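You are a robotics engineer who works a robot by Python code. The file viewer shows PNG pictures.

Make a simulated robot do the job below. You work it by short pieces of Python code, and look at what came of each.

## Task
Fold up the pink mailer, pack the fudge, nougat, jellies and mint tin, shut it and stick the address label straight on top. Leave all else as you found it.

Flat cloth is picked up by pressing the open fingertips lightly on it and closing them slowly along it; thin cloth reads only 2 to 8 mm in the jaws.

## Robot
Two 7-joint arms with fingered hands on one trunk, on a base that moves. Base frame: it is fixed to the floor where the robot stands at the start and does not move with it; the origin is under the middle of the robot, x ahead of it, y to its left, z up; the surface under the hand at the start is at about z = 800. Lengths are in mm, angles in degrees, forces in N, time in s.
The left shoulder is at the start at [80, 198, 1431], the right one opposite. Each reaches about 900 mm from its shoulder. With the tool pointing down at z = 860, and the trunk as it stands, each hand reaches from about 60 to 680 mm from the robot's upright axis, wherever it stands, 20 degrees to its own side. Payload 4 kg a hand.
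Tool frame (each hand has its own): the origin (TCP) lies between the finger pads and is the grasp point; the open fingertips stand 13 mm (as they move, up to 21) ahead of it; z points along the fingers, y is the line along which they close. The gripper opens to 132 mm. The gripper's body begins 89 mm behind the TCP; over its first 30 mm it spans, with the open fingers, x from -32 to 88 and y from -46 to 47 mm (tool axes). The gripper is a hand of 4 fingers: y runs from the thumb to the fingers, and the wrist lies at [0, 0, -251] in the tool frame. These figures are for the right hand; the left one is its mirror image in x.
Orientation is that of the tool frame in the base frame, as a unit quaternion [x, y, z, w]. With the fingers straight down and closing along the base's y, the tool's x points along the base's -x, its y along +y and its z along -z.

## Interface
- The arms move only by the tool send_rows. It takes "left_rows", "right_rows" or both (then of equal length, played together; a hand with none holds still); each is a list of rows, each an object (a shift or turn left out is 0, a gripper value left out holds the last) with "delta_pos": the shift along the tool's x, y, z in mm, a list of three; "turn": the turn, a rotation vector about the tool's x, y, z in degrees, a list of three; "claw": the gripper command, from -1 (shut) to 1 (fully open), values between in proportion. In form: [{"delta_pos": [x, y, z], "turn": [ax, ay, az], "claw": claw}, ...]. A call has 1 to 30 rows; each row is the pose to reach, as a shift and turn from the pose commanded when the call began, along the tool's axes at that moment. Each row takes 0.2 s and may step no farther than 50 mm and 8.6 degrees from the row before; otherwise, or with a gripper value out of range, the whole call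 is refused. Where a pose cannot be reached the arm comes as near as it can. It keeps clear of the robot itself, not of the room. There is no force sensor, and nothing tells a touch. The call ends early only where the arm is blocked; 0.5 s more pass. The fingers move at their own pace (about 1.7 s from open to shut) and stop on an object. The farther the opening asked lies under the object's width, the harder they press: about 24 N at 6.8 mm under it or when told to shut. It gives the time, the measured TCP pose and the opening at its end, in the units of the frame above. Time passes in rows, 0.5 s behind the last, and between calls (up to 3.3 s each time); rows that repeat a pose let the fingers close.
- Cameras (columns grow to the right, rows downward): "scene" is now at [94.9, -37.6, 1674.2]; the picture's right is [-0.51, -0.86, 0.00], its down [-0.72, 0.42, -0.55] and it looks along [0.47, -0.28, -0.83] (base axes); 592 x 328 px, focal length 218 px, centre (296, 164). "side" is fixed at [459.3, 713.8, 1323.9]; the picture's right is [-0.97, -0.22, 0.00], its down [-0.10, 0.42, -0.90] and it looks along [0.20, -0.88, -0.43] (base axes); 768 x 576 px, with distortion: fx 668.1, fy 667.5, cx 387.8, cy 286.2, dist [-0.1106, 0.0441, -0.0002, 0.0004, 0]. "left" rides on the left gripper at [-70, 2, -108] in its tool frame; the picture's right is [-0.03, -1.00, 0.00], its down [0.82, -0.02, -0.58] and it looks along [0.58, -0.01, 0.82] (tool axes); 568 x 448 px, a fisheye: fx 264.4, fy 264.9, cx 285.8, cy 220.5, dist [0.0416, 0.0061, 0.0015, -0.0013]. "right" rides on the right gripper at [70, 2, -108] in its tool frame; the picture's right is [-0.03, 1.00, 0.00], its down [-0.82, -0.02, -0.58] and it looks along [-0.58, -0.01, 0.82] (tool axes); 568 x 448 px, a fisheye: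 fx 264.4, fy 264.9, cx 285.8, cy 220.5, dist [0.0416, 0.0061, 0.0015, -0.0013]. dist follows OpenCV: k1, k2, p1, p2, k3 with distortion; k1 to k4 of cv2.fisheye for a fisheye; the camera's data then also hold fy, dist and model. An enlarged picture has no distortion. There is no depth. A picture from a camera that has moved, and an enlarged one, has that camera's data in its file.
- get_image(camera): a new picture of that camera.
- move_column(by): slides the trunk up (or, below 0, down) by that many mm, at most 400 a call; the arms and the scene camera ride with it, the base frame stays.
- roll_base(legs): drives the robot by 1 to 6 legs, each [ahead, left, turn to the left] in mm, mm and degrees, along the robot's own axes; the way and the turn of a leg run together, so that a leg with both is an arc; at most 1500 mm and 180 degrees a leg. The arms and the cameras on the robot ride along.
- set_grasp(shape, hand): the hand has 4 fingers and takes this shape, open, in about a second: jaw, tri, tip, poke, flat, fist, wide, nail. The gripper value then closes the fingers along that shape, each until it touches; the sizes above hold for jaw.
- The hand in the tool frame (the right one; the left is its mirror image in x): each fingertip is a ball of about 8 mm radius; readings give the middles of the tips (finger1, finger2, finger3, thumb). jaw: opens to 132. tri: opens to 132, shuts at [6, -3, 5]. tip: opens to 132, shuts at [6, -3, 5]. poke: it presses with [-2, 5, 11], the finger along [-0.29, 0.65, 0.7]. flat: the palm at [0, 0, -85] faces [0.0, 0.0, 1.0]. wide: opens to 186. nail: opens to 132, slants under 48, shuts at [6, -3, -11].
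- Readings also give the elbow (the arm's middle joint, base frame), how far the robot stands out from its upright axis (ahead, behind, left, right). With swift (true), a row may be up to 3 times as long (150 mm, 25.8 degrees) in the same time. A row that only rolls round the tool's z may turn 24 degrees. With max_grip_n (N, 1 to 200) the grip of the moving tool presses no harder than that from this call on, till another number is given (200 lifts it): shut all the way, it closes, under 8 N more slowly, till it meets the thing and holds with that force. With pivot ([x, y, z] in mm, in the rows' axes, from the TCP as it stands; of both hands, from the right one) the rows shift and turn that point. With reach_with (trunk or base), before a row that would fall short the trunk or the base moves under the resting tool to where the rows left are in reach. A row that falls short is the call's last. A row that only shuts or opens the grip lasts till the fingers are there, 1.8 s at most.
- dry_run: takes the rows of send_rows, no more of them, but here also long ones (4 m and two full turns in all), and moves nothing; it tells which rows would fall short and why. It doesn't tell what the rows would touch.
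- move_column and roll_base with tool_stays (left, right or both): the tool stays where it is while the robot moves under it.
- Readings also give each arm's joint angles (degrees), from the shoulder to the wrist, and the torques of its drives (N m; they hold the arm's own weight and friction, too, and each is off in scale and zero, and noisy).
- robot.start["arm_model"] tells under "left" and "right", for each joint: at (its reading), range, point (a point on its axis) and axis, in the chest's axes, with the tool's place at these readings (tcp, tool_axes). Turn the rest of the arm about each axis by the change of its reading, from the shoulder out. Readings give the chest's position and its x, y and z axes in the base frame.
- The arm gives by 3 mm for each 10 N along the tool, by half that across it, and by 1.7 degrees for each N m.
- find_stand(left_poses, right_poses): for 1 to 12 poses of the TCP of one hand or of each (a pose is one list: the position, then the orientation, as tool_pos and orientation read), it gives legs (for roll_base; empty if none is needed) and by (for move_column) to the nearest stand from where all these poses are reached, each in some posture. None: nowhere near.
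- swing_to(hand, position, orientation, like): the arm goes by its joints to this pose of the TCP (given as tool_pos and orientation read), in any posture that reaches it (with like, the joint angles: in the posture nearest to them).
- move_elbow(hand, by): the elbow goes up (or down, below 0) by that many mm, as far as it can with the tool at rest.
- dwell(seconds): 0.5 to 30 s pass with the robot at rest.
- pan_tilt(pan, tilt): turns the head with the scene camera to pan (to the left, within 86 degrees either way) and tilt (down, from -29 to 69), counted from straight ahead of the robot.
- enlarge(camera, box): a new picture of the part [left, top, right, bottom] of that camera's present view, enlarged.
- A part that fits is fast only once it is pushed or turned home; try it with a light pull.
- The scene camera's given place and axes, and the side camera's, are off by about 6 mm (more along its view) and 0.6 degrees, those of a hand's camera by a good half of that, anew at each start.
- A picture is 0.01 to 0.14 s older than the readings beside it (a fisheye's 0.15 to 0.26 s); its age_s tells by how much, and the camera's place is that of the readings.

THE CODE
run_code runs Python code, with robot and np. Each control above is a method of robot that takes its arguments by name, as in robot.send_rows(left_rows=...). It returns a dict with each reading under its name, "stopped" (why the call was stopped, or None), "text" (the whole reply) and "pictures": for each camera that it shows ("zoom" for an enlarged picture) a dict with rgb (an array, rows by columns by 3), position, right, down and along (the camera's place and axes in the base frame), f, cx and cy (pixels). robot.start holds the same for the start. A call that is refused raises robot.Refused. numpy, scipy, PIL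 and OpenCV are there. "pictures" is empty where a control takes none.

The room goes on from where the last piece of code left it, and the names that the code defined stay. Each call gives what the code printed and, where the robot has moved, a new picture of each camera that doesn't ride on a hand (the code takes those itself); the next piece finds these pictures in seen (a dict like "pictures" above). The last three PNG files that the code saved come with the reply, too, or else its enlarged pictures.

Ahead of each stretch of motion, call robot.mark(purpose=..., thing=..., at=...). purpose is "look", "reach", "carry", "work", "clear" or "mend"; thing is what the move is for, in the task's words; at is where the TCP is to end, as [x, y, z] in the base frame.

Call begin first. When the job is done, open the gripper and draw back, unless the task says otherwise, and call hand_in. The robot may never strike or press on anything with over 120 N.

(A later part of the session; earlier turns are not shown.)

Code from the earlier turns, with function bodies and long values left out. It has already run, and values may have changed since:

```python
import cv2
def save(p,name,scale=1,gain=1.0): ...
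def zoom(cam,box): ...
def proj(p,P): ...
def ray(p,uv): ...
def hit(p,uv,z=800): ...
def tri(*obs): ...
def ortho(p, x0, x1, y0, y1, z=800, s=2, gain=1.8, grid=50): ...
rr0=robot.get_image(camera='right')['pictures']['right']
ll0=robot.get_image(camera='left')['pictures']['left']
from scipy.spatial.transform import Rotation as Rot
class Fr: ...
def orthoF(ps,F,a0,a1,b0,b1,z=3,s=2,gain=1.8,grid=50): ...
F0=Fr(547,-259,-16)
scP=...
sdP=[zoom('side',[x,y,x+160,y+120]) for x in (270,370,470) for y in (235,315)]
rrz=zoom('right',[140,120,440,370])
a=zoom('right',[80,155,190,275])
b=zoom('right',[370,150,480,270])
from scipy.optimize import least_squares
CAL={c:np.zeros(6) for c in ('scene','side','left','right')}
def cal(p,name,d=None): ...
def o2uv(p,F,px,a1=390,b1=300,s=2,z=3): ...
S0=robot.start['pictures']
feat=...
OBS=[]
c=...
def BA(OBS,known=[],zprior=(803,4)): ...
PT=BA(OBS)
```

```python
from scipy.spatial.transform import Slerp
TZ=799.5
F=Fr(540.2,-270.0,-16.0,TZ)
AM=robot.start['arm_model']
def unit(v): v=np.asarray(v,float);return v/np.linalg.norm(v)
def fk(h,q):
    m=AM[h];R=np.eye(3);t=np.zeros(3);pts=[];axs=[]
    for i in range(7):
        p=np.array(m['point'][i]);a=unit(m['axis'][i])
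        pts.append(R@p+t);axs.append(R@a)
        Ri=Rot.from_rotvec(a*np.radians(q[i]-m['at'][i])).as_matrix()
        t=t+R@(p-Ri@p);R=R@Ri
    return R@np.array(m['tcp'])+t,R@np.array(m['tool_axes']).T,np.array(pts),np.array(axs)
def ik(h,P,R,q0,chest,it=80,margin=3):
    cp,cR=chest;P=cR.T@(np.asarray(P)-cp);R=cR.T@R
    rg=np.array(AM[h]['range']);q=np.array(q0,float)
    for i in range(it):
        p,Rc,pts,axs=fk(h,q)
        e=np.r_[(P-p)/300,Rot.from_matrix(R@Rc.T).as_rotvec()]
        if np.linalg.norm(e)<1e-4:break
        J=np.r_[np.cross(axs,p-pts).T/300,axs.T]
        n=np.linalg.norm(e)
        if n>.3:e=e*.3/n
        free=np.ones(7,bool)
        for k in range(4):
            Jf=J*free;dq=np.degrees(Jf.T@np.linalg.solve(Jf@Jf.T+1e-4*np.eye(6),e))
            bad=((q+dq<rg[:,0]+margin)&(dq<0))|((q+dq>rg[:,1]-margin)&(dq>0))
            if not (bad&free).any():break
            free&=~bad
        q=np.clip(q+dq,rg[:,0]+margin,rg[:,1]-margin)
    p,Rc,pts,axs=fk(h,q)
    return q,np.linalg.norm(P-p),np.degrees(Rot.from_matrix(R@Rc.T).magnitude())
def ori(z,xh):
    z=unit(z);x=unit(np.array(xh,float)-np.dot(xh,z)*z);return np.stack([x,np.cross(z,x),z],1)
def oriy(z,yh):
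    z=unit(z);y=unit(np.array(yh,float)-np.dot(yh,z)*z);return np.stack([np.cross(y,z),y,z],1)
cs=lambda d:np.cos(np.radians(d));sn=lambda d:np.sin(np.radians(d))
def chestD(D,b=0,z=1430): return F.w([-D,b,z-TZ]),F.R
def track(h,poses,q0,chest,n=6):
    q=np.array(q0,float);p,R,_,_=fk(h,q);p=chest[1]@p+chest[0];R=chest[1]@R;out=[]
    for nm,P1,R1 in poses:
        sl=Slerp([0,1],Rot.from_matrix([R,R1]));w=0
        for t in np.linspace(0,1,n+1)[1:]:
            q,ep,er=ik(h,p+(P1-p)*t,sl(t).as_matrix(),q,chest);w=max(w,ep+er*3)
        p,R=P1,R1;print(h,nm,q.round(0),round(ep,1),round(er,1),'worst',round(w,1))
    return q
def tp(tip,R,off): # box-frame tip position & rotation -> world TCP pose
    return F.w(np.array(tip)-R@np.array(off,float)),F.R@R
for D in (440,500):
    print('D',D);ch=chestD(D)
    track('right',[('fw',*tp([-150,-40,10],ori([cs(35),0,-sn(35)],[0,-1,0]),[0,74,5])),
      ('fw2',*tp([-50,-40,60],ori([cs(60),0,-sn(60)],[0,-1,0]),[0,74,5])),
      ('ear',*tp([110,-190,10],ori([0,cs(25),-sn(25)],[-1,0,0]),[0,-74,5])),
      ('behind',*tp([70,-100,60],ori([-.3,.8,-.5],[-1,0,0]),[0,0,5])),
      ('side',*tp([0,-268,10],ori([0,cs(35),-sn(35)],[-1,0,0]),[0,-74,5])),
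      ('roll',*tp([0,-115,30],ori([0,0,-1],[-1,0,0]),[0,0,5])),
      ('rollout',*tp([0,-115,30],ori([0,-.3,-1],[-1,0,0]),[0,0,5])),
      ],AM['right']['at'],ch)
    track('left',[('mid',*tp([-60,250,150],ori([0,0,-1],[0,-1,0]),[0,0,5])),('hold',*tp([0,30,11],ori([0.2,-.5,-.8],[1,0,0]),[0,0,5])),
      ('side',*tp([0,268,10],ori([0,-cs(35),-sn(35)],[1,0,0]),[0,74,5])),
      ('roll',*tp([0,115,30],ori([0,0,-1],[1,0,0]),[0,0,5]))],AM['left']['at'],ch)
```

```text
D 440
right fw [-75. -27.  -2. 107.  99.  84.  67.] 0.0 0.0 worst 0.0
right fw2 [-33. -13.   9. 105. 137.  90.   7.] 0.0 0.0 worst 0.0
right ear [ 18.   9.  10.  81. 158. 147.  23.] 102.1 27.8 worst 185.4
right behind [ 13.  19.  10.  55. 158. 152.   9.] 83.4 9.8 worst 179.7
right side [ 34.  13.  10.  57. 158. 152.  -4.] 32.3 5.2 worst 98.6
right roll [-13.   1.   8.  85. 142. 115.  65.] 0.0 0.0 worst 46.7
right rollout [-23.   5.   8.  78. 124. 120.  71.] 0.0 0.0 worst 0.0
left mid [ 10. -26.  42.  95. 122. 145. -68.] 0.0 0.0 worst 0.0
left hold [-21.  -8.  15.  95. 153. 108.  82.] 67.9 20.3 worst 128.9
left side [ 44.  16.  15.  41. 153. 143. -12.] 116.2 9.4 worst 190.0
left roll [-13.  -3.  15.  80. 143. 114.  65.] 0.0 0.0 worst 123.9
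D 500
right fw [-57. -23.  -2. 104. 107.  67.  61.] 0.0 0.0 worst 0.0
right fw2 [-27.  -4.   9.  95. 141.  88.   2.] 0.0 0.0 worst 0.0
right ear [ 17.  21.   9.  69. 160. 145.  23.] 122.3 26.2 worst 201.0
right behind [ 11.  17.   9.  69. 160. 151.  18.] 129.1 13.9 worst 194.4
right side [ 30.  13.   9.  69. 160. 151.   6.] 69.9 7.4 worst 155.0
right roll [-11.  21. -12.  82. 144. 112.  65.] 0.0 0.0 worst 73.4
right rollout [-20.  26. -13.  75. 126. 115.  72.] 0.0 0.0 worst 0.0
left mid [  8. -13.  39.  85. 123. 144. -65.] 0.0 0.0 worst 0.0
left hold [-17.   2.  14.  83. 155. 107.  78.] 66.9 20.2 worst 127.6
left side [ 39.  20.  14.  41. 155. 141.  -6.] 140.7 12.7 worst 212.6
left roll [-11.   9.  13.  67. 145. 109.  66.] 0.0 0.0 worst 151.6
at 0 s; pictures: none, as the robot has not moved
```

```python
def rodr(a,t):
    K=np.array([[0,-a[2],a[1]],[a[2],0,-a[0]],[-a[1],a[0],0]]);return np.eye(3)+np.sin(t)*K+(1-np.cos(t))*K@K
_AM={h:(np.array(AM[h]['point']),np.array([unit(a) for a in AM[h]['axis']]),np.array(AM[h]['at']),np.array(AM[h]['tcp']),np.array(AM[h]['tool_axes']).T,np.array(AM[h]['range'])) for h in AM}
def fk(h,q):
    Pt,Ax,at,tcp,TR,_=_AM[h];R=np.eye(3);t=np.zeros(3);pts=np.zeros((7,3));axs=np.zeros((7,3))
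    for i in range(7):
        pts[i]=R@Pt[i]+t;axs[i]=R@Ax[i]
        Ri=rodr(Ax[i],np.radians(q[i]-at[i]));t=t+R@(Pt[i]-Ri@Pt[i]);R=R@Ri
    return R@tcp+t,R@TR,pts,axs
def ik(h,P,R,q0,chest,margin=3,wreg=2e-5):
    cp,cR=chest;P=cR.T@(np.asarray(P)-cp);R=cR.T@R;rg=_AM[h][5]
    q0=np.clip(np.array(q0,float),rg[:,0]+margin+1e-3,rg[:,1]-margin-1e-3)
    def f(q):
        p,Rc,pts,axs=fk(h,q);return np.r_[(p-P)/300,Rot.from_matrix(Rc@R.T).as_rotvec(),wreg*(q-q0)]
    def J(q):
        p,Rc,pts,axs=fk(h,q);return np.r_[np.r_[np.cross(axs,p-pts).T/300,axs.T]*np.pi/180,wreg*np.eye(7)]
    s=least_squares(f,q0,J,bounds=(rg[:,0]+margin,rg[:,1]-margin),max_nfev=60)
    return s.x,np.linalg.norm(s.fun[:3])*300,np.degrees(np.linalg.norm(s.fun[3:6]))
def allik(h,P,R,ch,br):
    best=None
    for q5 in (-100,20,130):
        for q7 in (-110,0,110):
            q,ep,er=ik(h,P,R,[0,0,20,80,q5,br*110,q7],ch)
            if np.sign(q[5])!=br: continue
            if best is None or ep+3*er<best[1]+3*best[2]: best=(q,ep,er)
            if ep+3*er<1: return best
    return best
poses_R=[('fw',*tp([-150,-40,10],ori([cs(35),0,-sn(35)],[0,-1,0]),[0,74,5])),
      ('fw flipcam',*tp([-150,-40,10],ori([cs(35),0,-sn(35)],[0,1,0]),[0,-74,5])),
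      ('fw2',*tp([-50,-40,60],ori([cs(60),0,-sn(60)],[0,-1,0]),[0,74,5])),
      ('ear',*tp([110,-190,10],ori([0,cs(25),-sn(25)],[-1,0,0]),[0,-74,5])),
      ('ear45',*tp([110,-190,10],ori([0,cs(45),-sn(45)],[-1,0,0]),[0,-74,5])),
      ('behind',*tp([70,-100,60],ori([-.3,.8,-.5],[-1,0,0]),[0,0,5])),
      ('behind0',*tp([70,-100,60],ori([0,.8,-.5],[-1,0,0]),[0,0,5])),
      ('side',*tp([0,-268,10],ori([0,cs(35),-sn(35)],[-1,0,0]),[0,-74,5])),
      ('side45',*tp([-50,-268,10],ori([.5,.6,-.6],[-1,1,0]),[0,-74,5])),
      ('roll',*tp([0,-115,30],ori([0,0,-1],[-1,0,0]),[0,0,5])),
      ('rollin',*tp([0,-115,30],ori([0,.5,-1],[-1,0,0]),[0,0,5])),
      ('rollout',*tp([0,-115,30],ori([0,-.3,-1],[-1,0,0]),[0,0,5])),
      ('hold',*tp([0,-30,11],ori([0.2,.5,-.8],[-1,0,0]),[0,0,5]))]
for D in (400,480):
    print('D',D)
    for nm,P,R in poses_R:
        s=''
        for br in (1,-1):
            b=allik('right',P,R,chestD(D),br)
            s+='  | '+(f"{b[0].round(0).astype(int)} {b[1]:.0f} {b[2]:.0f}" if b else 'none')
        print(f'{nm:10s}',s)
```

```text
D 400
fw           | [-89 -30   2 105  94  98  70] 0 0  | [-89 -36  13  99 -26 -97 -50] 0 0
fw flipcam   | [  91  -63  -16  114 -134   74   20] 0 0  | [-89 -34  10 101 -26 -98 130] 0 0
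fw2          | [-37 -19   9 110 135  91  11] 0 0  | [ -37  -27   25  100    8  -88 -116] 0 0
ear          | [  24   47  -12   18 -161  112   10] 1 0  | [  24   47  -12   19   93 -113  -96] 1 0
ear45        | [  16    8   49    5 -161   94   30] 13 4  | [  16   11   24   41   79 -111  -75] 0 0
behind       | [  12   61  -23    5 -161  101   14] 17 5  | [  13   47  -12   19   85 -116  -88] 4 1
behind0      | [  17    4   37   24 -161  109   25] 0 0  | [  17   10   13   48   93 -115  -76] 0 0
side         | [ 37  18 -12  75 161 152  -5] 10 1  | [  37   -1   35   39   95 -137  -75] 0 0
side45       | [  48  -38   55   56 -161  104   42] 0 0  | [  48  -21   16   86   88 -112  -62] 0 0
roll         | [-14  -5   6  94 141 117  65] 0 0  | [ -14  -21   38   72   35 -109  -41] 0 0
rollin       | [  4   4 -12 102 161 122  45] 16 4  | [   6  -20   36   70   60 -107  -63] 0 0
rollout      | [-26   1   3  88 122 124  71] 0 0  | [ -26  -15   37   65   24 -116  -26] 0 0
hold         | [  -7  -41   70   38 -161   65   65] 0 0  | [ -7 -20  18  84  54 -79 -66] 0 0
D 480
fw           | [-62 -37  22  91 104  70  66] 0 0  | [-62 -32  13  97 -37 -71 -76] 0 0
fw flipcam   | [ -62  -33   14   97  104   71 -115] 0 0  | [-62 -31  10  99 -37 -71 104] 0 0
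fw2          | [-29  -8  10  98 140  88   3] 0 0  | [ -29  -15   24   89   10  -86 -125] 0 0
ear          | [  21   51  -12   19 -156  105   19] 34 5  | [  21   51  -12   19   91 -105  -95] 34 5
ear45        | [  13   56  -12   13 -161   89   31] 4 1  | [ 13  54 -12  19  72 -92 -93] 4 1
behind       | [  11   57  -12    6 -161  101   21] 37 8  | [  11   52  -12   19   83 -111  -86] 39 6
behind0      | [  14   48  -12   19 -154   98   23] 3 1  | [ 14  48 -12  19  86 -98 -97] 3 1
side         | [  30   62  -23    5 -161   99    6] 22 4  | [  31   24   12   33   90 -125  -81] 0 0
side45       | [  38  -12   20   74 -158  100   57] 0 0  | [  38   -9   12   79   84 -101  -60] 0 0
roll         | [-12   9   4  78 143 113  65] 0 0  | [ -12   -2   31   59   34 -107  -45] 0 0
rollin       | [  3  17 -12  88 161 120  48] 21 6  | [   5   -2   29   57   59 -104  -64] 0 0
rollout      | [-21  15   2  72 125 116  72] 0 0  | [ -21    4   27   54   21 -111  -32] 0 0
hold         | [  -6  -20   64   23 -161   65   63] 0 0  | [ -6  -5  16  70  55 -80 -67] 0 0
at 0 s; pictures: none, as the robot has not moved
```

```python
poses_R[0]=('fw',*tp([-150,-70,10],ori([cs(30),0,-sn(30)],[0,-1,0]),[0,74,5]))
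poses_R[1]=('high',*tp([-50,-100,220],ori([0,0,-1],[-1,0,0]),[0,0,5]))
for D,z in ((470,1330),(470,1280),(500,1280)):
    print('D',D,z)
    for nm,P,R in poses_R:
        b=allik('right',P,R,chestD(D,0,z),-1)
        print(f'{nm:10s}',(f"{b[0].round(0).astype(int)} {b[1]:.0f} {b[2]:.0f}" if b else 'none'))
# finger pivots in tool frame
def quatR(q): return Rot.from_quat(q).as_matrix()
Rt=quatR(robot.start['right_orientation']);Pt=np.array(robot.start['right_tool_pos'])
def intool(p,uv,x):
    o=Rt.T@(p['position']-Pt);d=Rt.T@ray(p,uv);return (o+d*(x-o[0])/d[0]).round(1)
b=zoom('right',[370,150,480,270]);a=zoom('right',[80,155,190,275])
print('f1 DIP',intool(b,(583/2,320/2),27.5),'PIP',intool(b,(712/2,675/2),29),'tip',intool(b,(440/2,290/2),18))
print('th DIP',intool(a,(462/2,362/2),27.5),'f3 DIP',intool(a,(712/2,858/2),-8.5))
print('MCP',intool(rr0,(805/2,715/2),18),intool(rr0,(255/2,705/2),18))
```

```text
D 470 1330
fw         [-66 -45  17 116 -35 -81 -78] 0 0
high       [ -16  -34   92   63   72 -161   -3] 21 3
fw2        [ -30  -20   38   97   20 -107 -119] 0 0
ear        [  21   42    5   24  103 -124  -73] 0 0
ear45      [  14   19   37   28   83 -118  -64] 0 0
behind     [  12   58  -12   19   93 -127  -73] 0 0
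behind0    [  15   14   26   45   99 -123  -60] 0 0
side       [  31    1   56   24  102 -141  -62] 0 0
side45     [  39  -20   29   90   91 -116  -40] 0 0
roll       [ -12  -17   61   55   42 -123  -36] 0 0
rollin     [   5  -19   60   53   67 -119  -52] 0 0
rollout    [ -22  -11   58   50   30 -128  -25] 0 0
hold       [ -6 -18  36  80  60 -97 -52] 0 0
D 470 1280
fw         [-66 -47  19 125 -30 -87 -83] 0 0
high       [ -16  -35   92   68   72 -161   -3] 48 8
fw2        [ -30  -22   47   97   25 -117 -116] 0 0
ear        [  21   30   25   26  110 -133  -59] 0 0
ear45      [  14   15   48   28   88 -125  -55] 0 0
behind     [  12   36   30    6  101 -136  -60] 0 0
behind0    [  15    8   39   44  104 -129  -50] 0 0
side       [  31   -4   73   14  106 -144  -57] 0 0
side45     [  39  -25   39   91   96 -123  -31] 0 0
roll       [ -12  -21   73   51   47 -130  -31] 0 0
rollin     [   5  -22   70   52   72 -127  -45] 0 0
rollout    [ -22  -16   74   42   33 -133  -23] 0 0
hold       [  -6  -23   46   80   63 -105  -45] 0 0
D 500 1280
fw         [-56 -45  21 122 -30 -78 -94] 0 0
high       [ -15  -22   92   53   72 -161   -4] 45 6
fw2        [ -27  -17   46   92   25 -115 -119] 0 0
ear        [  20   46    7   22  105 -127  -67] 0 0
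ear45      [  13   26   40   21   85 -120  -60] 0 0
behind     [  11   63  -12   19   98 -132  -65] 1 0
behind0    [  14   18   31   41  102 -126  -54] 0 0
side       [  29    5   63   16  105 -142  -57] 0 0
side45     [  36  -18   36   89   93 -119  -31] 0 0
roll       [ -11  -13   69   46   46 -129  -33] 0 0
rollin     [   4  -14   66   48   71 -125  -45] 0 0
rollout    [ -20   -8   69   38   32 -131  -25] 0 0
hold       [  -5  -15   43   77   63 -105  -45] 0 0
f1 DIP [ 27.5  58.4 -22.4] PIP [ 29.   47.1 -52.6] tip [18.  64.9  1.2]
th DIP [ 27.5 -69.2 -23.1] f3 DIP [ -8.5 -71.8 -20. ]
MCP [ 18.   24.6 -85.6] [ 18.  -36.3 -85.2]
at 0 s; pictures: 036_zoom.png, 037_zoom.png
```

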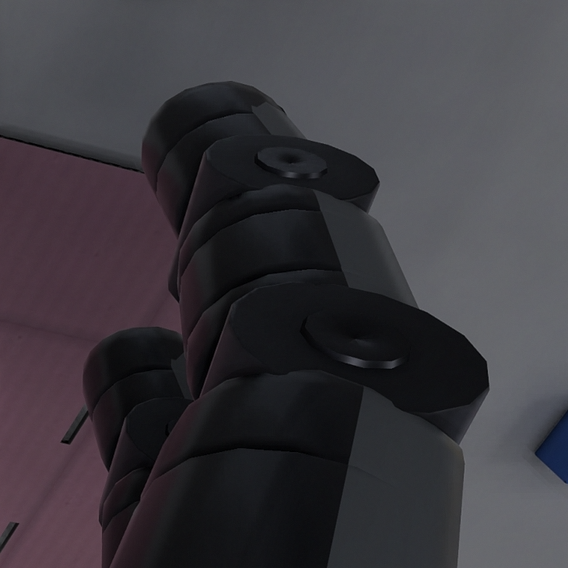

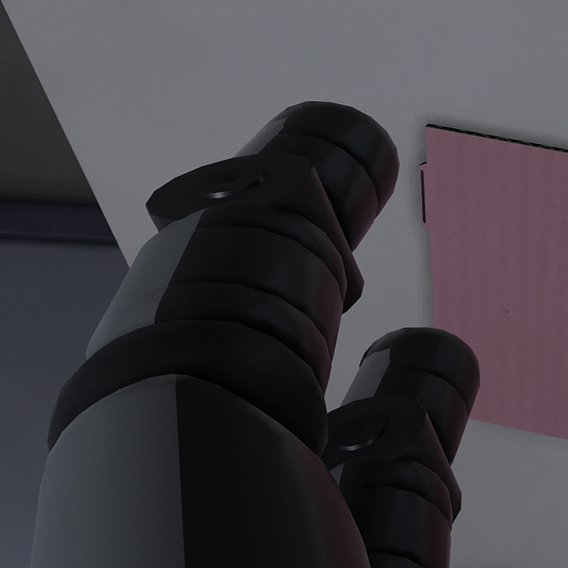

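```python
def sphere_outline(p,C,r,n=48):
    d=C-p['position'];L=np.linalg.norm(d);d/=L;u=unit(np.cross(d,[0.3,.5,.8]));v=np.cross(d,u)
    t=np.linspace(0,2*np.pi,n);rr=r*np.sqrt(1-(r/L)**2)
    return proj(p,C-d*r*r/L+rr*(np.outer(np.cos(t),u)+np.outer(np.sin(t),v)))
def up(p,sc=2,gain=2): return cv2.resize(np.clip(p['rgb']*float(gain),0,255).astype(np.uint8),None,fx=sc,fy=sc,interpolation=cv2.INTER_CUBIC)
def poly(im,uv,sc,col=(0,255,0),closed=False,th=1):
    cv2.polylines(im,[np.round(np.clip(uv*sc-.5,-3e4,3e4)*8).astype(np.int32)],closed,col,th,cv2.LINE_AA,3)
TIPS0={'right':np.array([[18,74,5],[-18,74,5],[-18,-74,5],[18,-74,5.]]),'left':np.array([[-18,74,5],[18,74,5],[18,-74,5],[-18,-74,5.]])}
ZT={}
ims=[]
for h in ('right','left'):
    Rt=quatR(robot.start[h+'_orientation']);Pt=np.array(robot.start[h+'_tool_pos'])
    row=[]
    for box in ([90,155,190,265],[370,150,470,260]):
        z=zoom(h,box);ZT[h,box[0]]=z;im=up(z,1,3)
        for t in TIPS0[h]: poly(im,sphere_outline(z,Pt+Rt@t,8),1)
        row.append(im)
    ims.append(np.hstack(row))
save(np.vstack(ims),'a.png');print(ims[0].shape)
```

```text
(568, 1136, 3)
at 0 s; pictures: a.png
```

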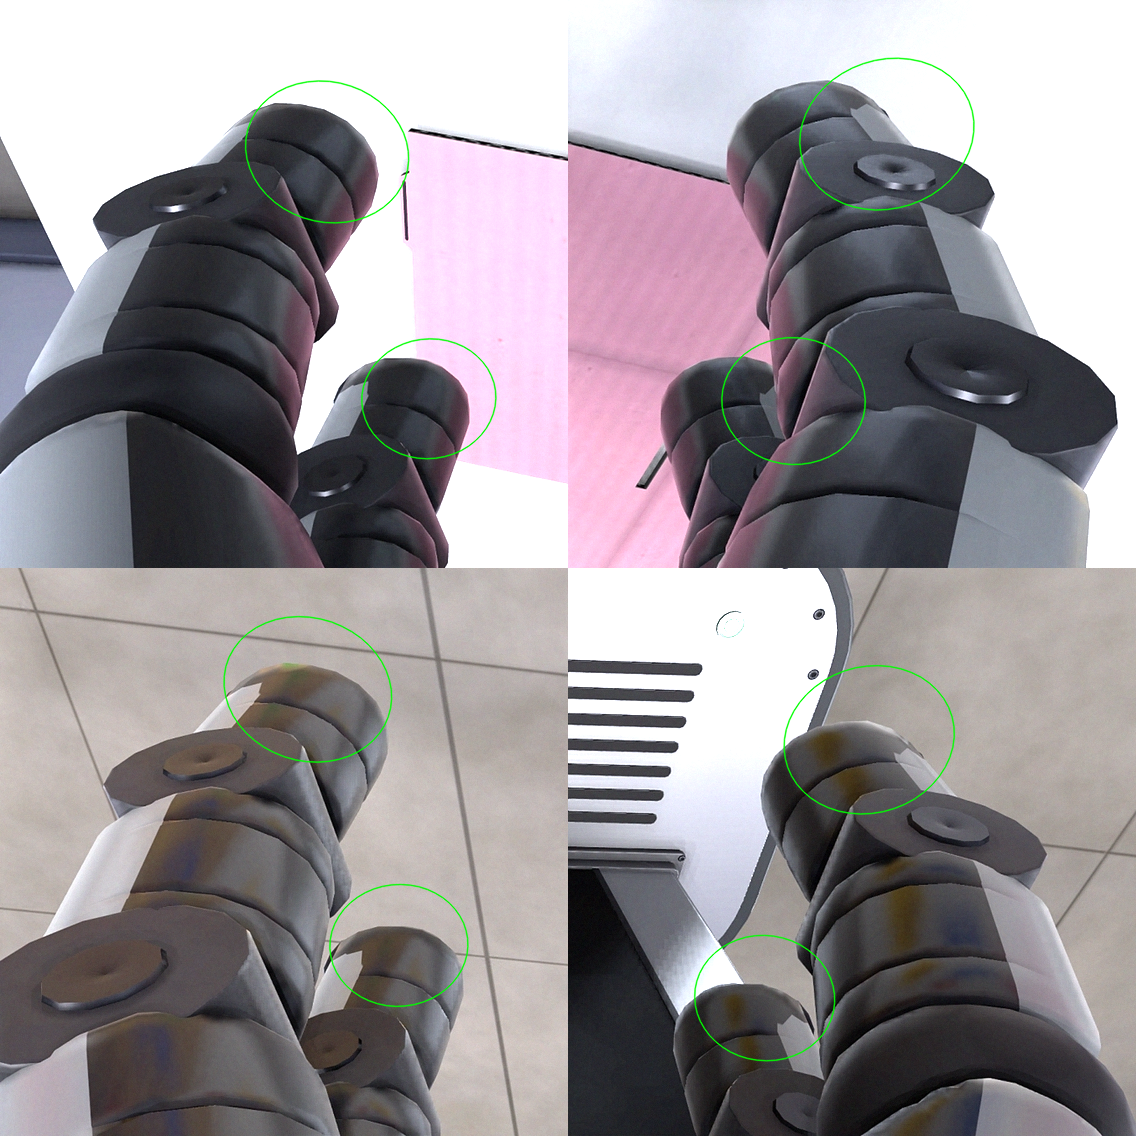

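```python
SIL=[]
def addsil(h,p,C,pts):
    for uv in pts: SIL.append((h,p,np.array(uv,float),np.array(C,float)))
for h,key,ti,pts in [('right',90,3,[(280,103),(320,110),(355,132),(377,170),(255,111)]),('right',90,2,[(400,358),(435,363),(460,380),(469,408),(360,366)]),
  ('right',370,0,[(257,81),(222,86),(182,110),(160,148),(292,92)]),('right',370,1,[(162,357),(127,363),(102,385),(93,408),(192,362)]),
  ('left',90,0,[(290,95),(330,102),(368,127),(387,167),(255,102)]),('left',90,1,[(390,358),(425,364),(452,384),(461,410),(355,363)]),
  ('left',370,3,[(292,153),(252,159),(214,184),(194,222),(327,165)]),('left',370,2,[(177,416),(144,420),(117,437),(105,467),(212,424)])]:
    Rt=quatR(robot.start[h+'_orientation']);Pt=np.array(robot.start[h+'_tool_pos'])
    addsil(h,ZT[h,key],Pt+Rt@TIPS0[h][ti],pts)
FREE=[]  # free 3D points
FREE+=[('right',rr0,np.array([845/2,62/2]),'estop',.003),('left',ll0,np.array([662/2,295/2]),'estop',.003),('right',rr0,np.array([691/2,45/2]),'led',.003),('left',ll0,np.array([803/2,307/2]),'led',.003)]
def BA(zprior=(803,4),known=[]):
    ids=sorted({o[3] for o in OBS});names=list(CAL);fid=sorted({o[3] for o in FREE})
    P0=np.array([hit(next(o for o in OBS if o[3]==k)[1],next(o for o in OBS if o[3]==k)[2],803)[:2] for k in ids])
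    Q0=np.array([tri(*[(o[1],o[2]) for o in FREE if o[3]==k])[0] for k in fid]);n2=2*len(ids)
    def res(x):
        D={n:x[6*i:6*i+6] for i,n in enumerate(names)};z=x[24];P=x[26:26+n2].reshape(-1,2);Q=x[26+n2:].reshape(-1,3);r=[];cc={}
        def C_(p,c):
            if id(p) not in cc: cc[id(p)]=cal(p,c,D[c])
            return cc[id(p)]
        for c,p,uv,k,sg in OBS: r+=list((proj(C_(p,c),np.r_[P[ids.index(k)],z])-uv)/p['f']/sg)
        for c,p,uv,k,sg in FREE: r+=list((proj(C_(p,c),Q[fid.index(k)])-uv)/p['f']/sg)
        for c,p,uv,X,sg in known: r+=list((proj(C_(p,c),X)-uv)/p['f']/sg)
        for c,p,uv,C in SIL:
            q=C_(p,c);r.append((np.linalg.norm(np.cross(C-q['position'],ray(q,uv)))-8-x[25])/0.8)
        for n in names:
            k=1 if n in('scene','side') else .6
            r+=list(D[n][:3]/(np.array([6,6,9])*k))+list(D[n][3:]/(.6*k))
        r.append((z-zprior[0])/zprior[1]);r.append(x[25]/.5)
        return np.array(r)
    s=least_squares(res,np.r_[np.concatenate([CAL[n] for n in names]),803,0,P0.ravel(),Q0.ravel()],loss='soft_l1',f_scale=2)
    x=s.x;cov=np.linalg.pinv(s.jac.T@s.jac);sd=np.sqrt(np.diag(cov))
    for i,n in enumerate(names): CAL[n]=x[6*i:6*i+6];print(n,CAL[n].round(2),sd[6*i:6*i+6].round(2))
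    print('z',x[24].round(1),sd[24].round(1),'dr',x[25].round(2),'rms',np.sqrt(np.mean(s.fun**2)).round(2))
    out={k:np.r_[x[26+2*i:28+2*i],x[24]] for i,k in enumerate(ids)}
    out.update({k:x[26+n2+3*i:29+n2+3*i] for i,k in enumerate(fid)})
    return out
PT=BA()
for k,v in PT.items(): print(k,v.round(1),F.l(v).round(1))
```

```text
scene [ 5.79  1.09  3.19 -0.1   0.19 -0.18] [4.37 4.03 4.27 0.24 0.26 0.17]
side [-0.07  1.24 -5.02  0.29 -0.19 -0.06] [4.03 3.26 6.84 0.12 0.19 0.15]
left [ 1.59 -5.77 -1.29 -0.    0.06 -0.3 ] [1.01 0.77 0.69 0.25 0.32 0.17]
right [ 5.94 -1.28 -3.64  0.39 -0.01  0.14] [0.65 0.64 0.69 0.16 0.19 0.13]
z 803.9 2.3 dr 0.29 rms 0.39
eBR [ 608.7 -480.3  803.9] [ 123.8 -183.3    4.4]
fL [ 841.  -177.9  803.9] [263.8 171.5   4.4]
fR [ 747.8 -501.8  803.9] [ 263.5 -165.6    4.4]
fwL [ 427.4 -113.4  803.9] [-151.6  119.4    4.4]
iLb [678.1 -30.9 803.9] [ 66.7 267.9   4.4]
iLf [542.2   8.5 803.9] [-74.8 268.3   4.4]
iRf [ 394.5 -498.9  803.9] [ -77.  -260.2    4.4]
lR [ 792.  -450.8  803.9] [ 291.9 -104.4    4.4]
notch [ 405.4 -227.5  803.9] [-141.3    3.7    4.4]
sBL [ 606.5 -169.1  803.9] [ 36.  115.3   4.4]
sBR [ 544.5 -383.5  803.9] [  35.4 -107.9    4.4]
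sFL [ 528.8 -146.8  803.9] [-44.9 115.3   4.4]
sFR [ 466.9 -361.   803.9] [ -45.4 -107.7    4.4]
estop [144.5 130.4 248.1] [-490.7  275.9 -551.4]
led [ 143.6 -125.3  243.7] [-421.1   29.8 -555.8]
at 0 s; pictures: none, as the robot has not moved
```

```python
TZ=800.7
F=Fr(536.7,-265.1,-16.0,TZ)
robot.mark(purpose='reach',thing='pink mailer',at=[312,-533,1018])
S=robot.roll_base(legs=[[101.5,-123.2,-16]])
print(S['text'])
robot.mark(purpose='look',thing='pink mailer',at=[312,-533,1018])
S=robot.pan_tilt(pan=0,tilt=62)
print(S['text'])
```

```text
clock: 2.9
left_tool_pos: [504.3, 39.8, 972.9]
left_orientation: [0.142, 0.99, 0.001, -0.001]
left_finger_gap: 131.8
left_shape: jaw
left_fingertips: [[-18.2, 74.1, 4.7], [18.3, 73.1, 4.6], [18.0, -74.4, 4.9], [-16.8, -74.4, 5.7]]
left_joint angles: [17.8, -39.7, 62.5, 86.4, 125.6, 140.6, -162.2]
left_joint torques: [0.66, 3.79, 14.38, 5.52, 0.13, -0.12, -0.04]
left_elbow: [206.2, 32.4, 1157.2]
right_tool_pos: [304.7, -535.1, 1017.2]
right_orientation: [0.141, 0.99, 0.001, -0.001]
right_finger_gap: 132.1
right_shape: jaw
right_fingertips: [[17.9, 74.9, 5.1], [-17.8, 73.9, 5.6], [-17.8, -73.9, 4.9], [18.4, -73.7, 5.3]]
right_joint angles: [26.4, -41.5, 64.9, 93.8, 108.6, 160.9, -7.9]
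right_joint torques: [0.62, 4.19, 7.98, 4.37, 0.19, -0.01, -0.03]
right_elbow: [93.2, -334.7, 1157.7]
trunk travel left (down, up): [-837.0, 3.0]
robot x, y, heading: [82.4, -132.1, -16.4]
stands out: [453.0, 275.0, 368.0, 405.0]
chest position: [82.7, -135.7, 1428.3]
chest axes: [[0.9597, -0.281, -0.0015], [0.281, 0.9597, 0.0016], [0.001, -0.002, 1.0]]
head pan, tilt: [-30.6, 56.5]
clock: 4.2
left_tool_pos: [502.8, 40.5, 971.1]
left_orientation: [0.142, 0.99, 0.0, -0.001]
left_finger_gap: 131.8
left_shape: jaw
left_fingertips: [[-18.2, 74.1, 4.7], [18.3, 73.1, 4.6], [18.0, -74.4, 4.9], [-16.8, -74.4, 5.7]]
left_joint angles: [17.8, -39.7, 62.4, 86.4, 125.6, 140.6, -162.2]
left_joint torques: [-0.18, 3.98, 14.02, 5.36, 0.12, -0.06, 0.0]
left_elbow: [206.2, 32.4, 1157.2]
right_tool_pos: [306.3, -533.7, 1017.7]
right_orientation: [0.141, 0.99, 0.0, -0.001]
right_finger_gap: 132.1
right_shape: jaw
right_fingertips: [[17.9, 74.9, 5.1], [-17.8, 73.9, 5.6], [-17.8, -73.9, 4.9], [18.4, -73.7, 5.3]]
right_joint angles: [26.4, -41.5, 64.9, 93.8, 108.6, 160.9, -7.8]
right_joint torques: [0.27, 4.55, 7.68, 4.23, 0.08, -0.01, 0.01]
right_elbow: [93.2, -334.7, 1157.7]
trunk travel left (down, up): [-837.0, 3.0]
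robot x, y, heading: [82.2, -131.8, -16.4]
stands out: [453.0, 275.0, 370.0, 404.0]
chest position: [81.5, -135.3, 1427.3]
chest axes: [[0.9597, -0.2809, -0.0009], [0.2809, 0.9597, 0.0002], [0.0008, -0.0005, 1.0]]
head pan, tilt: [0.0, 61.9]
at 4 s; pictures: scene, side
```

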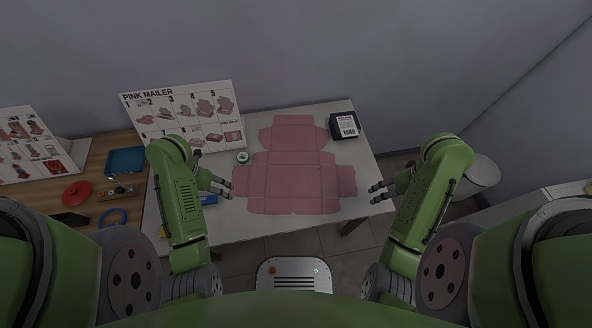

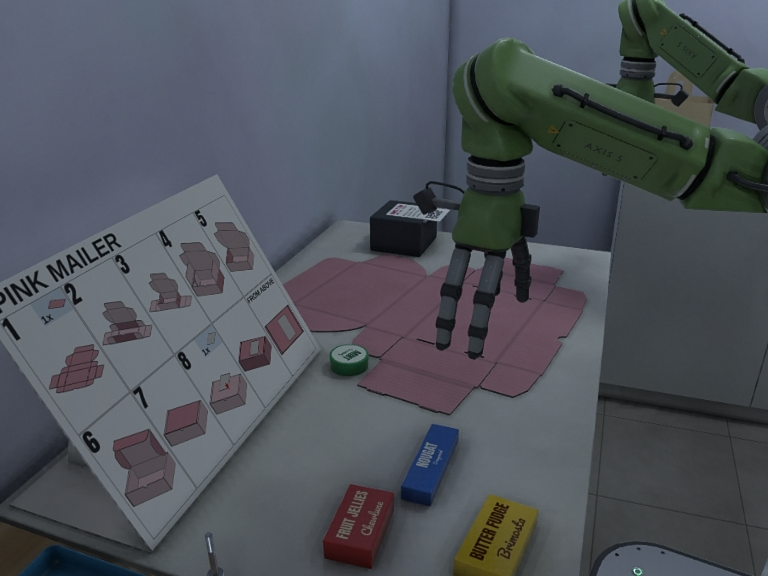

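```python
sc1=seen['scene'];sd1=seen['side']
sc1P=[zoom('scene',[x,y,x+98,y+55]) for x in (215,285) for y in (105,140,172)]
rr1=robot.get_image(camera='right')['pictures']['right'];ll1=robot.get_image(camera='left')['pictures']['left']
llz=zoom('left',[250,20,550,260])
F1=Fr(536.7,-265.1,-16.0,TZ)
save(orthoF([cal(p,'scene') for p in [sc1]+sc1P],F1,-170,390,-300,300),'a.png')
save(orthoF([cal(p,'left') for p in [ll1,llz]],F1,-170,390,-300,300,gain=1.4),'b.png')
save(orthoF([cal(p,'right') for p in [rr1]],F1,-170,390,-300,300,gain=1.4),'c.png')
```

```text
at 4 s; pictures: a.png, b.png, c.png
```

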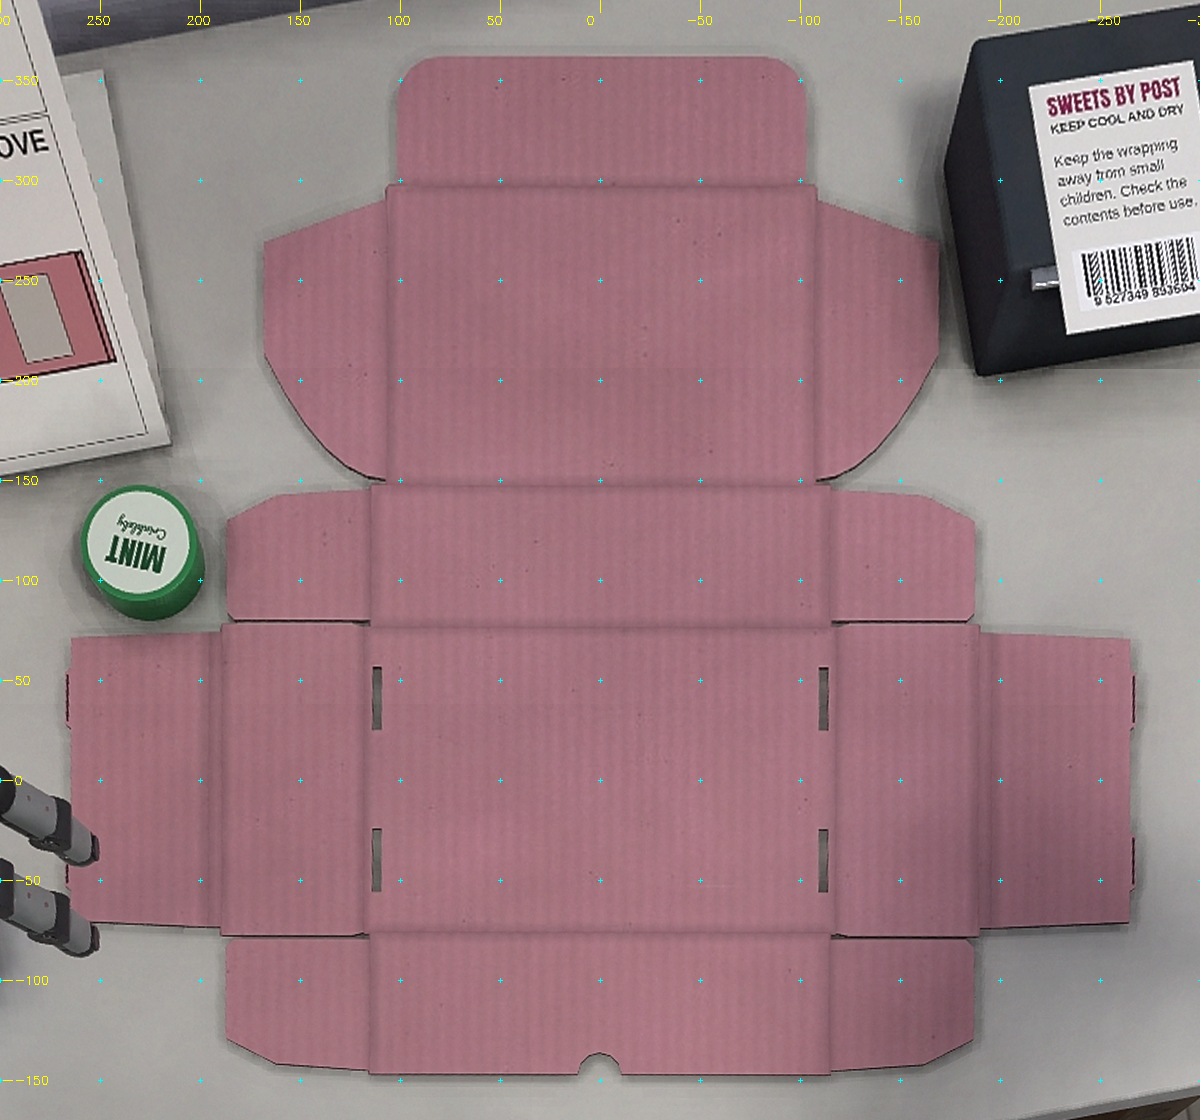

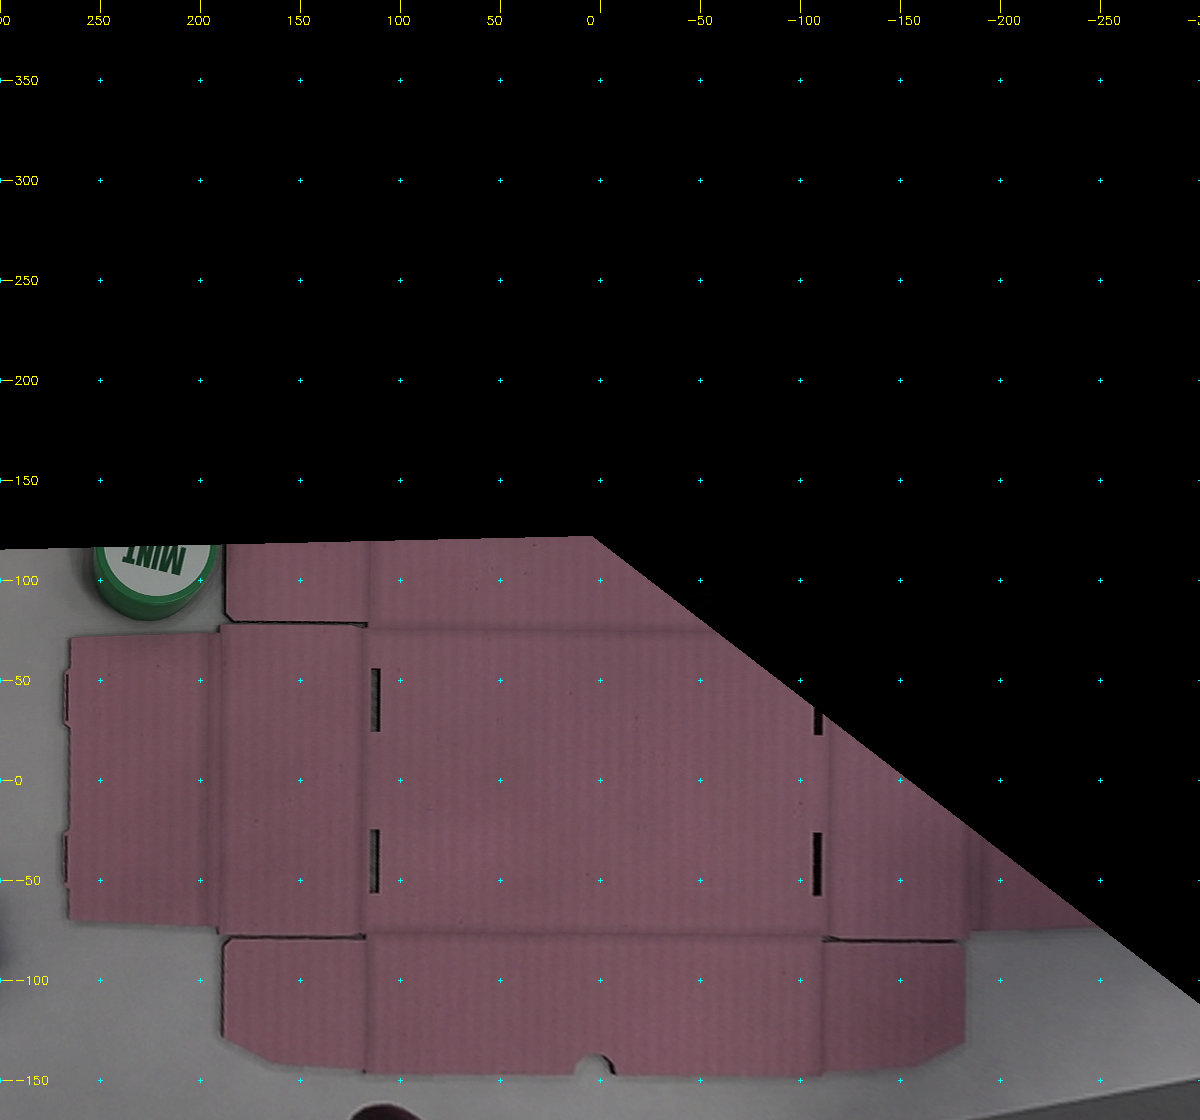

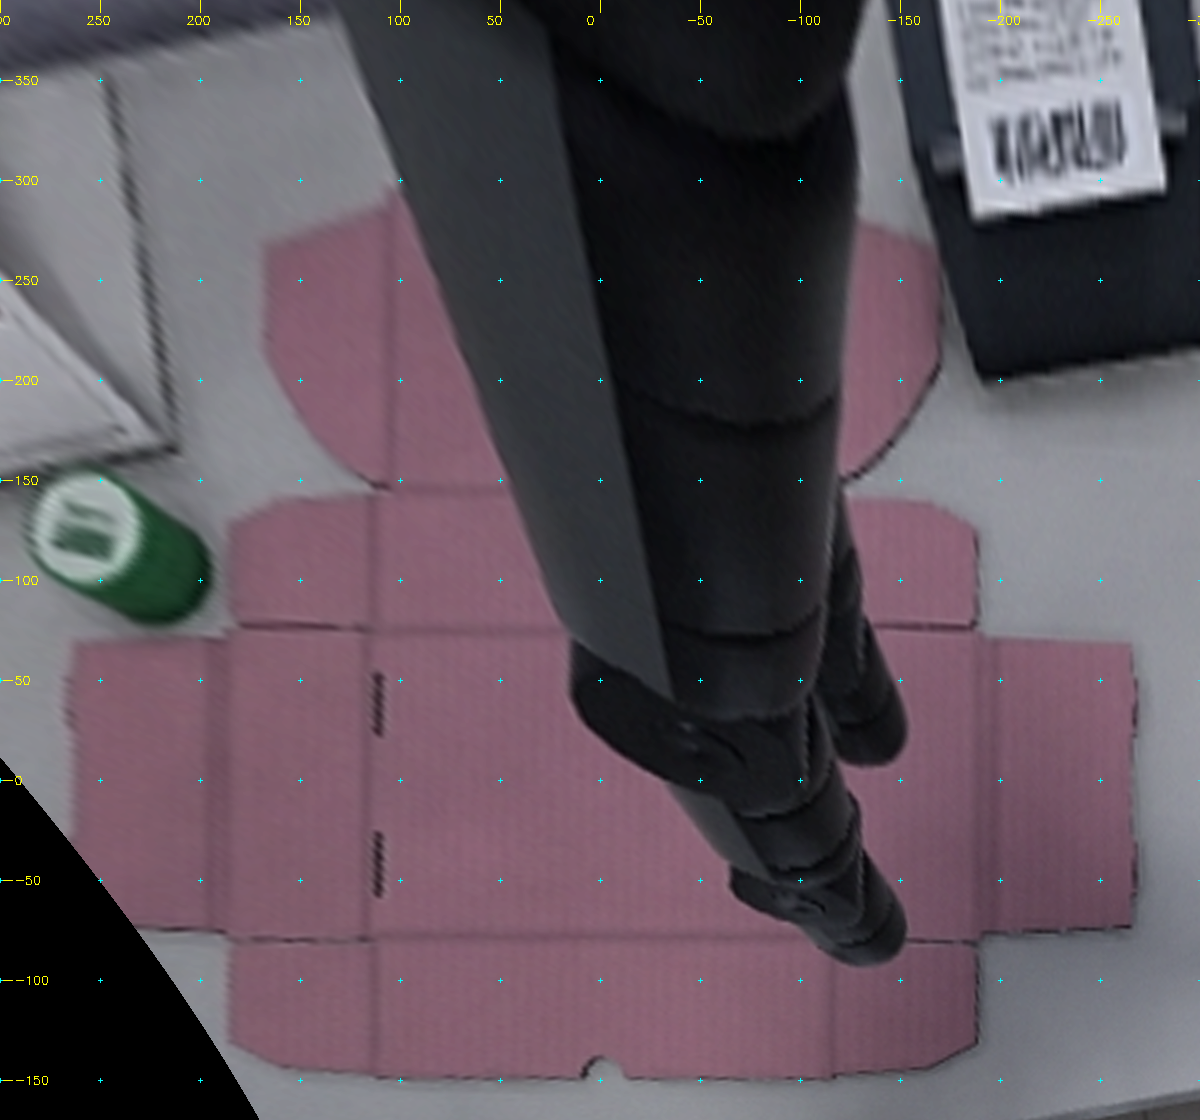

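```python
feat={'scene':(sc1,dict(sBL=(377,698),sFL=(376.5,860),sBR=(823.5,698.5),sFR=(823.5,860),iLb=(71.5,638),iRf=(1129,921),fR=(938.5,243),fL=(264,242),lR=(816,184),eBR=(974.5,521),notch=(599.5,1052.5),fwL=(369,1073))),
'left':(ll1,dict(sBL=(375.5,700),sFL=(374,861),sFR=(817.5,864),iLb=(72,637),iLf=(70,917),notch=(594,1054),fwL=(366,1072))),
'right':(rr1,dict(sBL=(378,704),sFL=(378,864),iRf=(1133,926),eBR=(977,524),notch=(603,1056),fL=(263,246)))}
new=[]
for c,(p,d) in feat.items():
    for k,px in d.items(): new.append((c,p,o2uv(cal(p,c),F1,px),k,0.0007 if c=='scene' else .002))
OBS+=new
PT=BA()
for k,v in PT.items(): print(k,v.round(1),F1.l(v).round(1))
gs=zoom('side',[300,330,560,576]);save(gs,'a.png',1.5,1.8)
gl=zoom('left',[40,0,340,240]);save(ll1,'b.png',2,1.5)
print(gs['rgb'].shape)
```

```text
scene [ 5.4   1.74  2.69 -0.1   0.26  0.06] [2.6  2.5  1.49 0.15 0.15 0.1 ]
side [-3.7   2.9  -4.54  0.33 -0.01  0.01] [2.48 2.31 2.98 0.11 0.13 0.13]
left [ 1.07 -5.85 -1.51 -0.    0.25 -0.36] [0.54 0.67 0.66 0.18 0.13 0.11]
right [ 6.41 -1.09 -3.67  0.52 -0.15  0.32] [0.45 0.54 0.64 0.09 0.1  0.07]
z 802.3 0.9 dr 0.35 rms 0.47
eBR [ 608.4 -481.8  802.3] [ 128.6 -188.5    1.6]
fL [ 842.  -179.4  802.3] [269.9 166.5   1.6]
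fR [ 747.3 -503.7  802.3] [ 268.2 -171.3    1.6]
fwL [ 428.  -113.4  802.3] [-146.3  115.8    1.6]
iLb [679.2 -31.3 802.3] [ 72.5 264.    1.6]
iLf [543.6   8.4 802.3] [-68.7 264.8   1.6]
iRf [ 393.9 -500.   802.3] [ -72.6 -265.2    1.6]
lR [ 792.1 -452.8  802.3] [ 297.2 -110.     1.6]
notch [ 405.6 -227.2  802.3] [-136.5    0.3    1.6]
sBL [ 607.2 -169.7  802.3] [ 41.4 111.2   1.6]
sBR [ 544.4 -384.4  802.3] [  40.3 -112.6    1.6]
sFL [ 529.3 -146.8  802.3] [-39.7 111.7   1.6]
sFR [ 466.8 -361.6  802.3] [ -40.5 -112.1    1.6]
estop [145.6 129.3 251.9] [-484.7  271.3 -548.8]
led [ 144.2 -125.6  247.3] [-415.7   25.9 -553.4]
(576, 768, 3)
at 4 s; pictures: a.png, b.png
```

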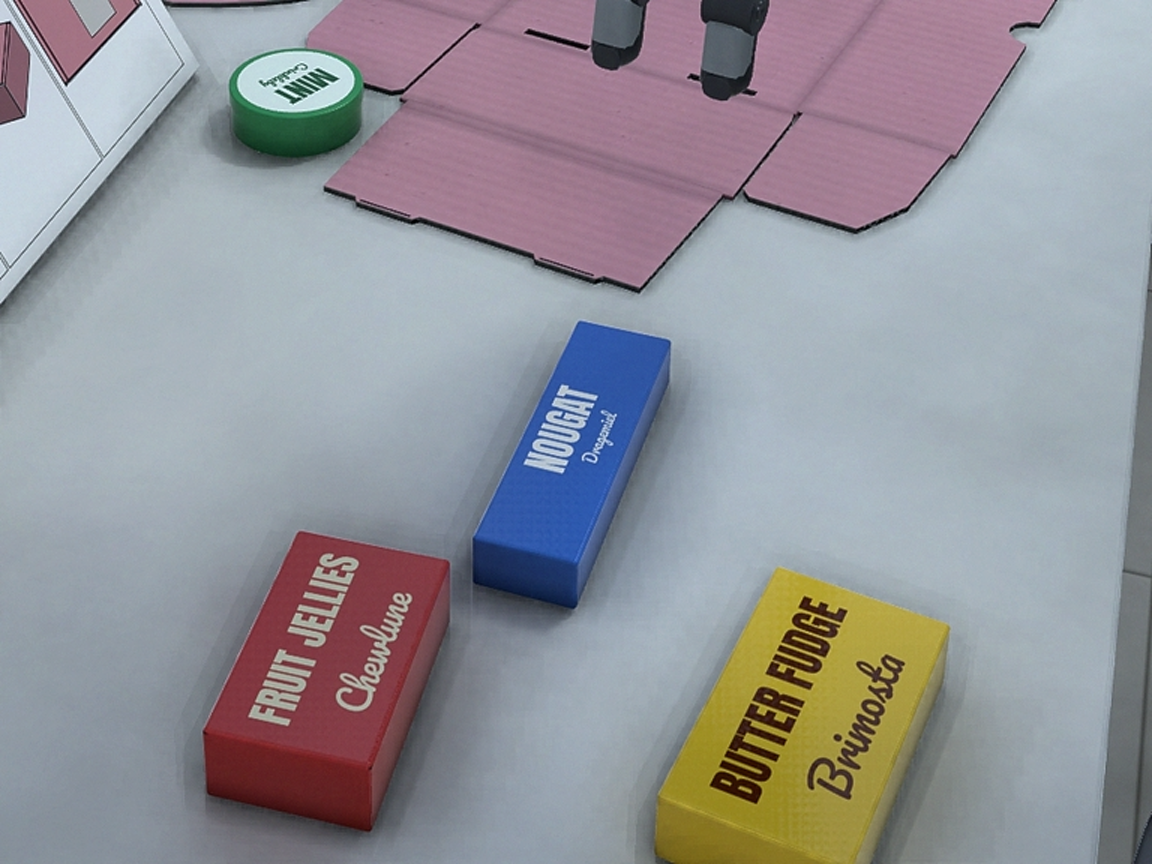

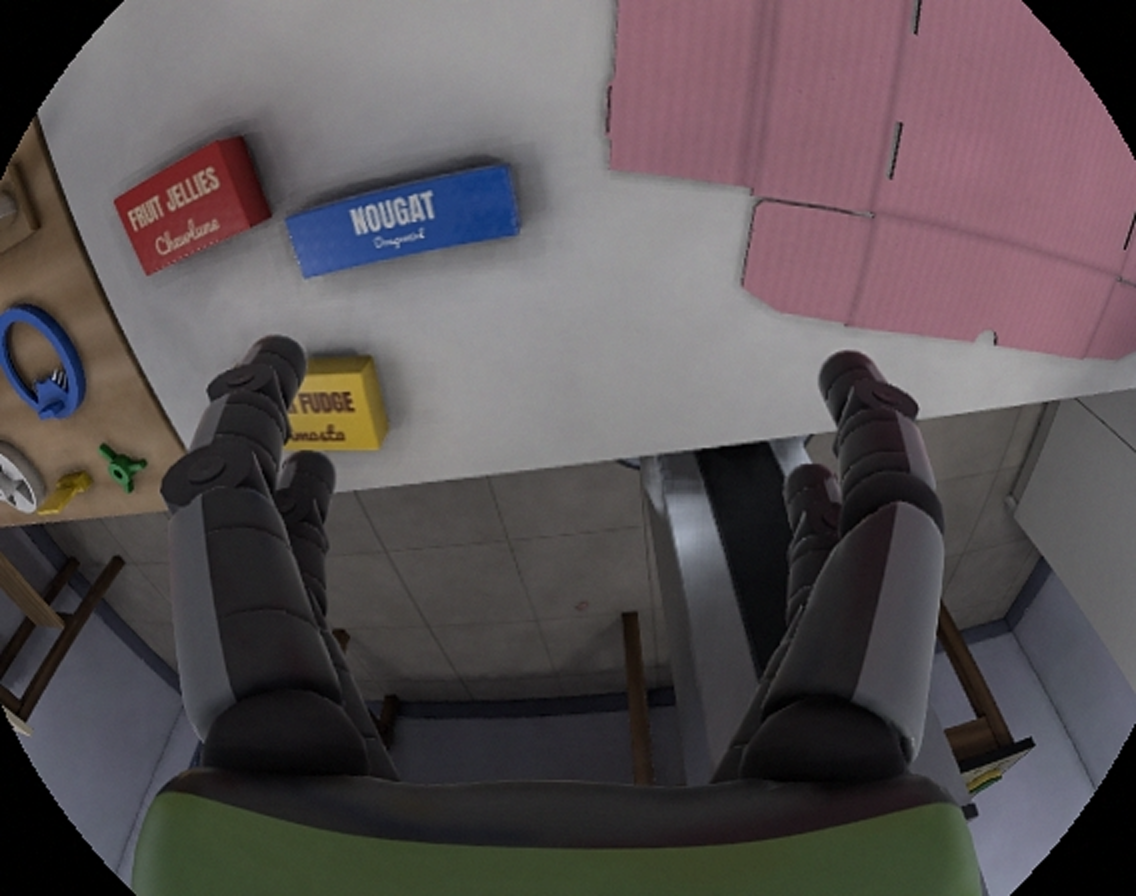

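```python
TZ=799.5
F=Fr(537.0,-265.6,-16.12,TZ); F2=F
g=cal(gs,'side');l1=cal(ll1,'left');l0=cal(ll0,'left')
def T2(a,b): 
    X,e=tri(a,b);print('   ',X.round(1),F.l(X).round(1),np.round(e,1));return X
A=lambda *v:np.array(v,float)
G={}
print('nougat');G['nougat']=[T2((g,A(*s)/1.5),(l1,A(*l)/2)) for s,l in [((579,321),(507,165)),((670,339),(519,232)),((577,562),(305,278)),((473,539),(286,218))]]
print('jellies');G['jellies']=[T2((g,A(*s)/1.5),(l1,A(*l)/2)) for s,l in [((298,531),(220,140)),((449,561),(247,228)),((372,767),(147,275)),((204,731),(114,202))]]
print('fudge');G['fudge']=[T2((g,A(*s)/1.5),(l0,A(*l)/2)) for s,l in [((779,567),(830,46)),((949,626),(791,148))]]
print(hit(g,A(658,797)/1.5,G['fudge'][0][2]),hit(l0,A(590,76)/2,G['fudge'][0][2]))
dz=zoom('scene',[315,100,385,150]);save(dz,'a.png',2,2)
ds=zoom('side',[350,180,478,276])
bz=zoom('scene',[110,70,270,170]);save(bz,'b.png',2,2)
save(ds,'c.png',1.5,1.8)
```

```text
nougat
    [559.3  55.6 818.6] [-67.7 314.8  19.1] [0.1 0.1]
    [526.   59.4 819.1] [-100.8  309.1   19.6] [0.3 0.3]
    [539.1 177.7 819.5] [-121.   426.4   20. ] [0.2 0.2]
    [573.  173.9 818.6] [-87.5 432.3  19.1] [0.2 0.2]
jellies
    [625.6 189.2 824.4] [-41.1 461.5  24.9] [0.6 0.6]
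    [576.8 193.6 826.4] [-89.2 452.2  26.9] [0.1 0.1]
    [580.4 275.5 825.3] [-108.6  531.8   25.8] [0. 0.]
    [628.8 273.9 825.4] [-61.6 543.8  25.9] [0.7 0.7]
fudge
    [477.6 170.8 824.1] [-178.2  402.7   24.6] [0.1 0.1]
    [425.9 182.9 822.9] [-231.2  400.    23.4] [0.1 0.1]
[501.9019071  266.88712943 824.13217015] [449.16587697 278.94270957 824.13217015]
at 4 s; pictures: a.png, b.png, c.png
```

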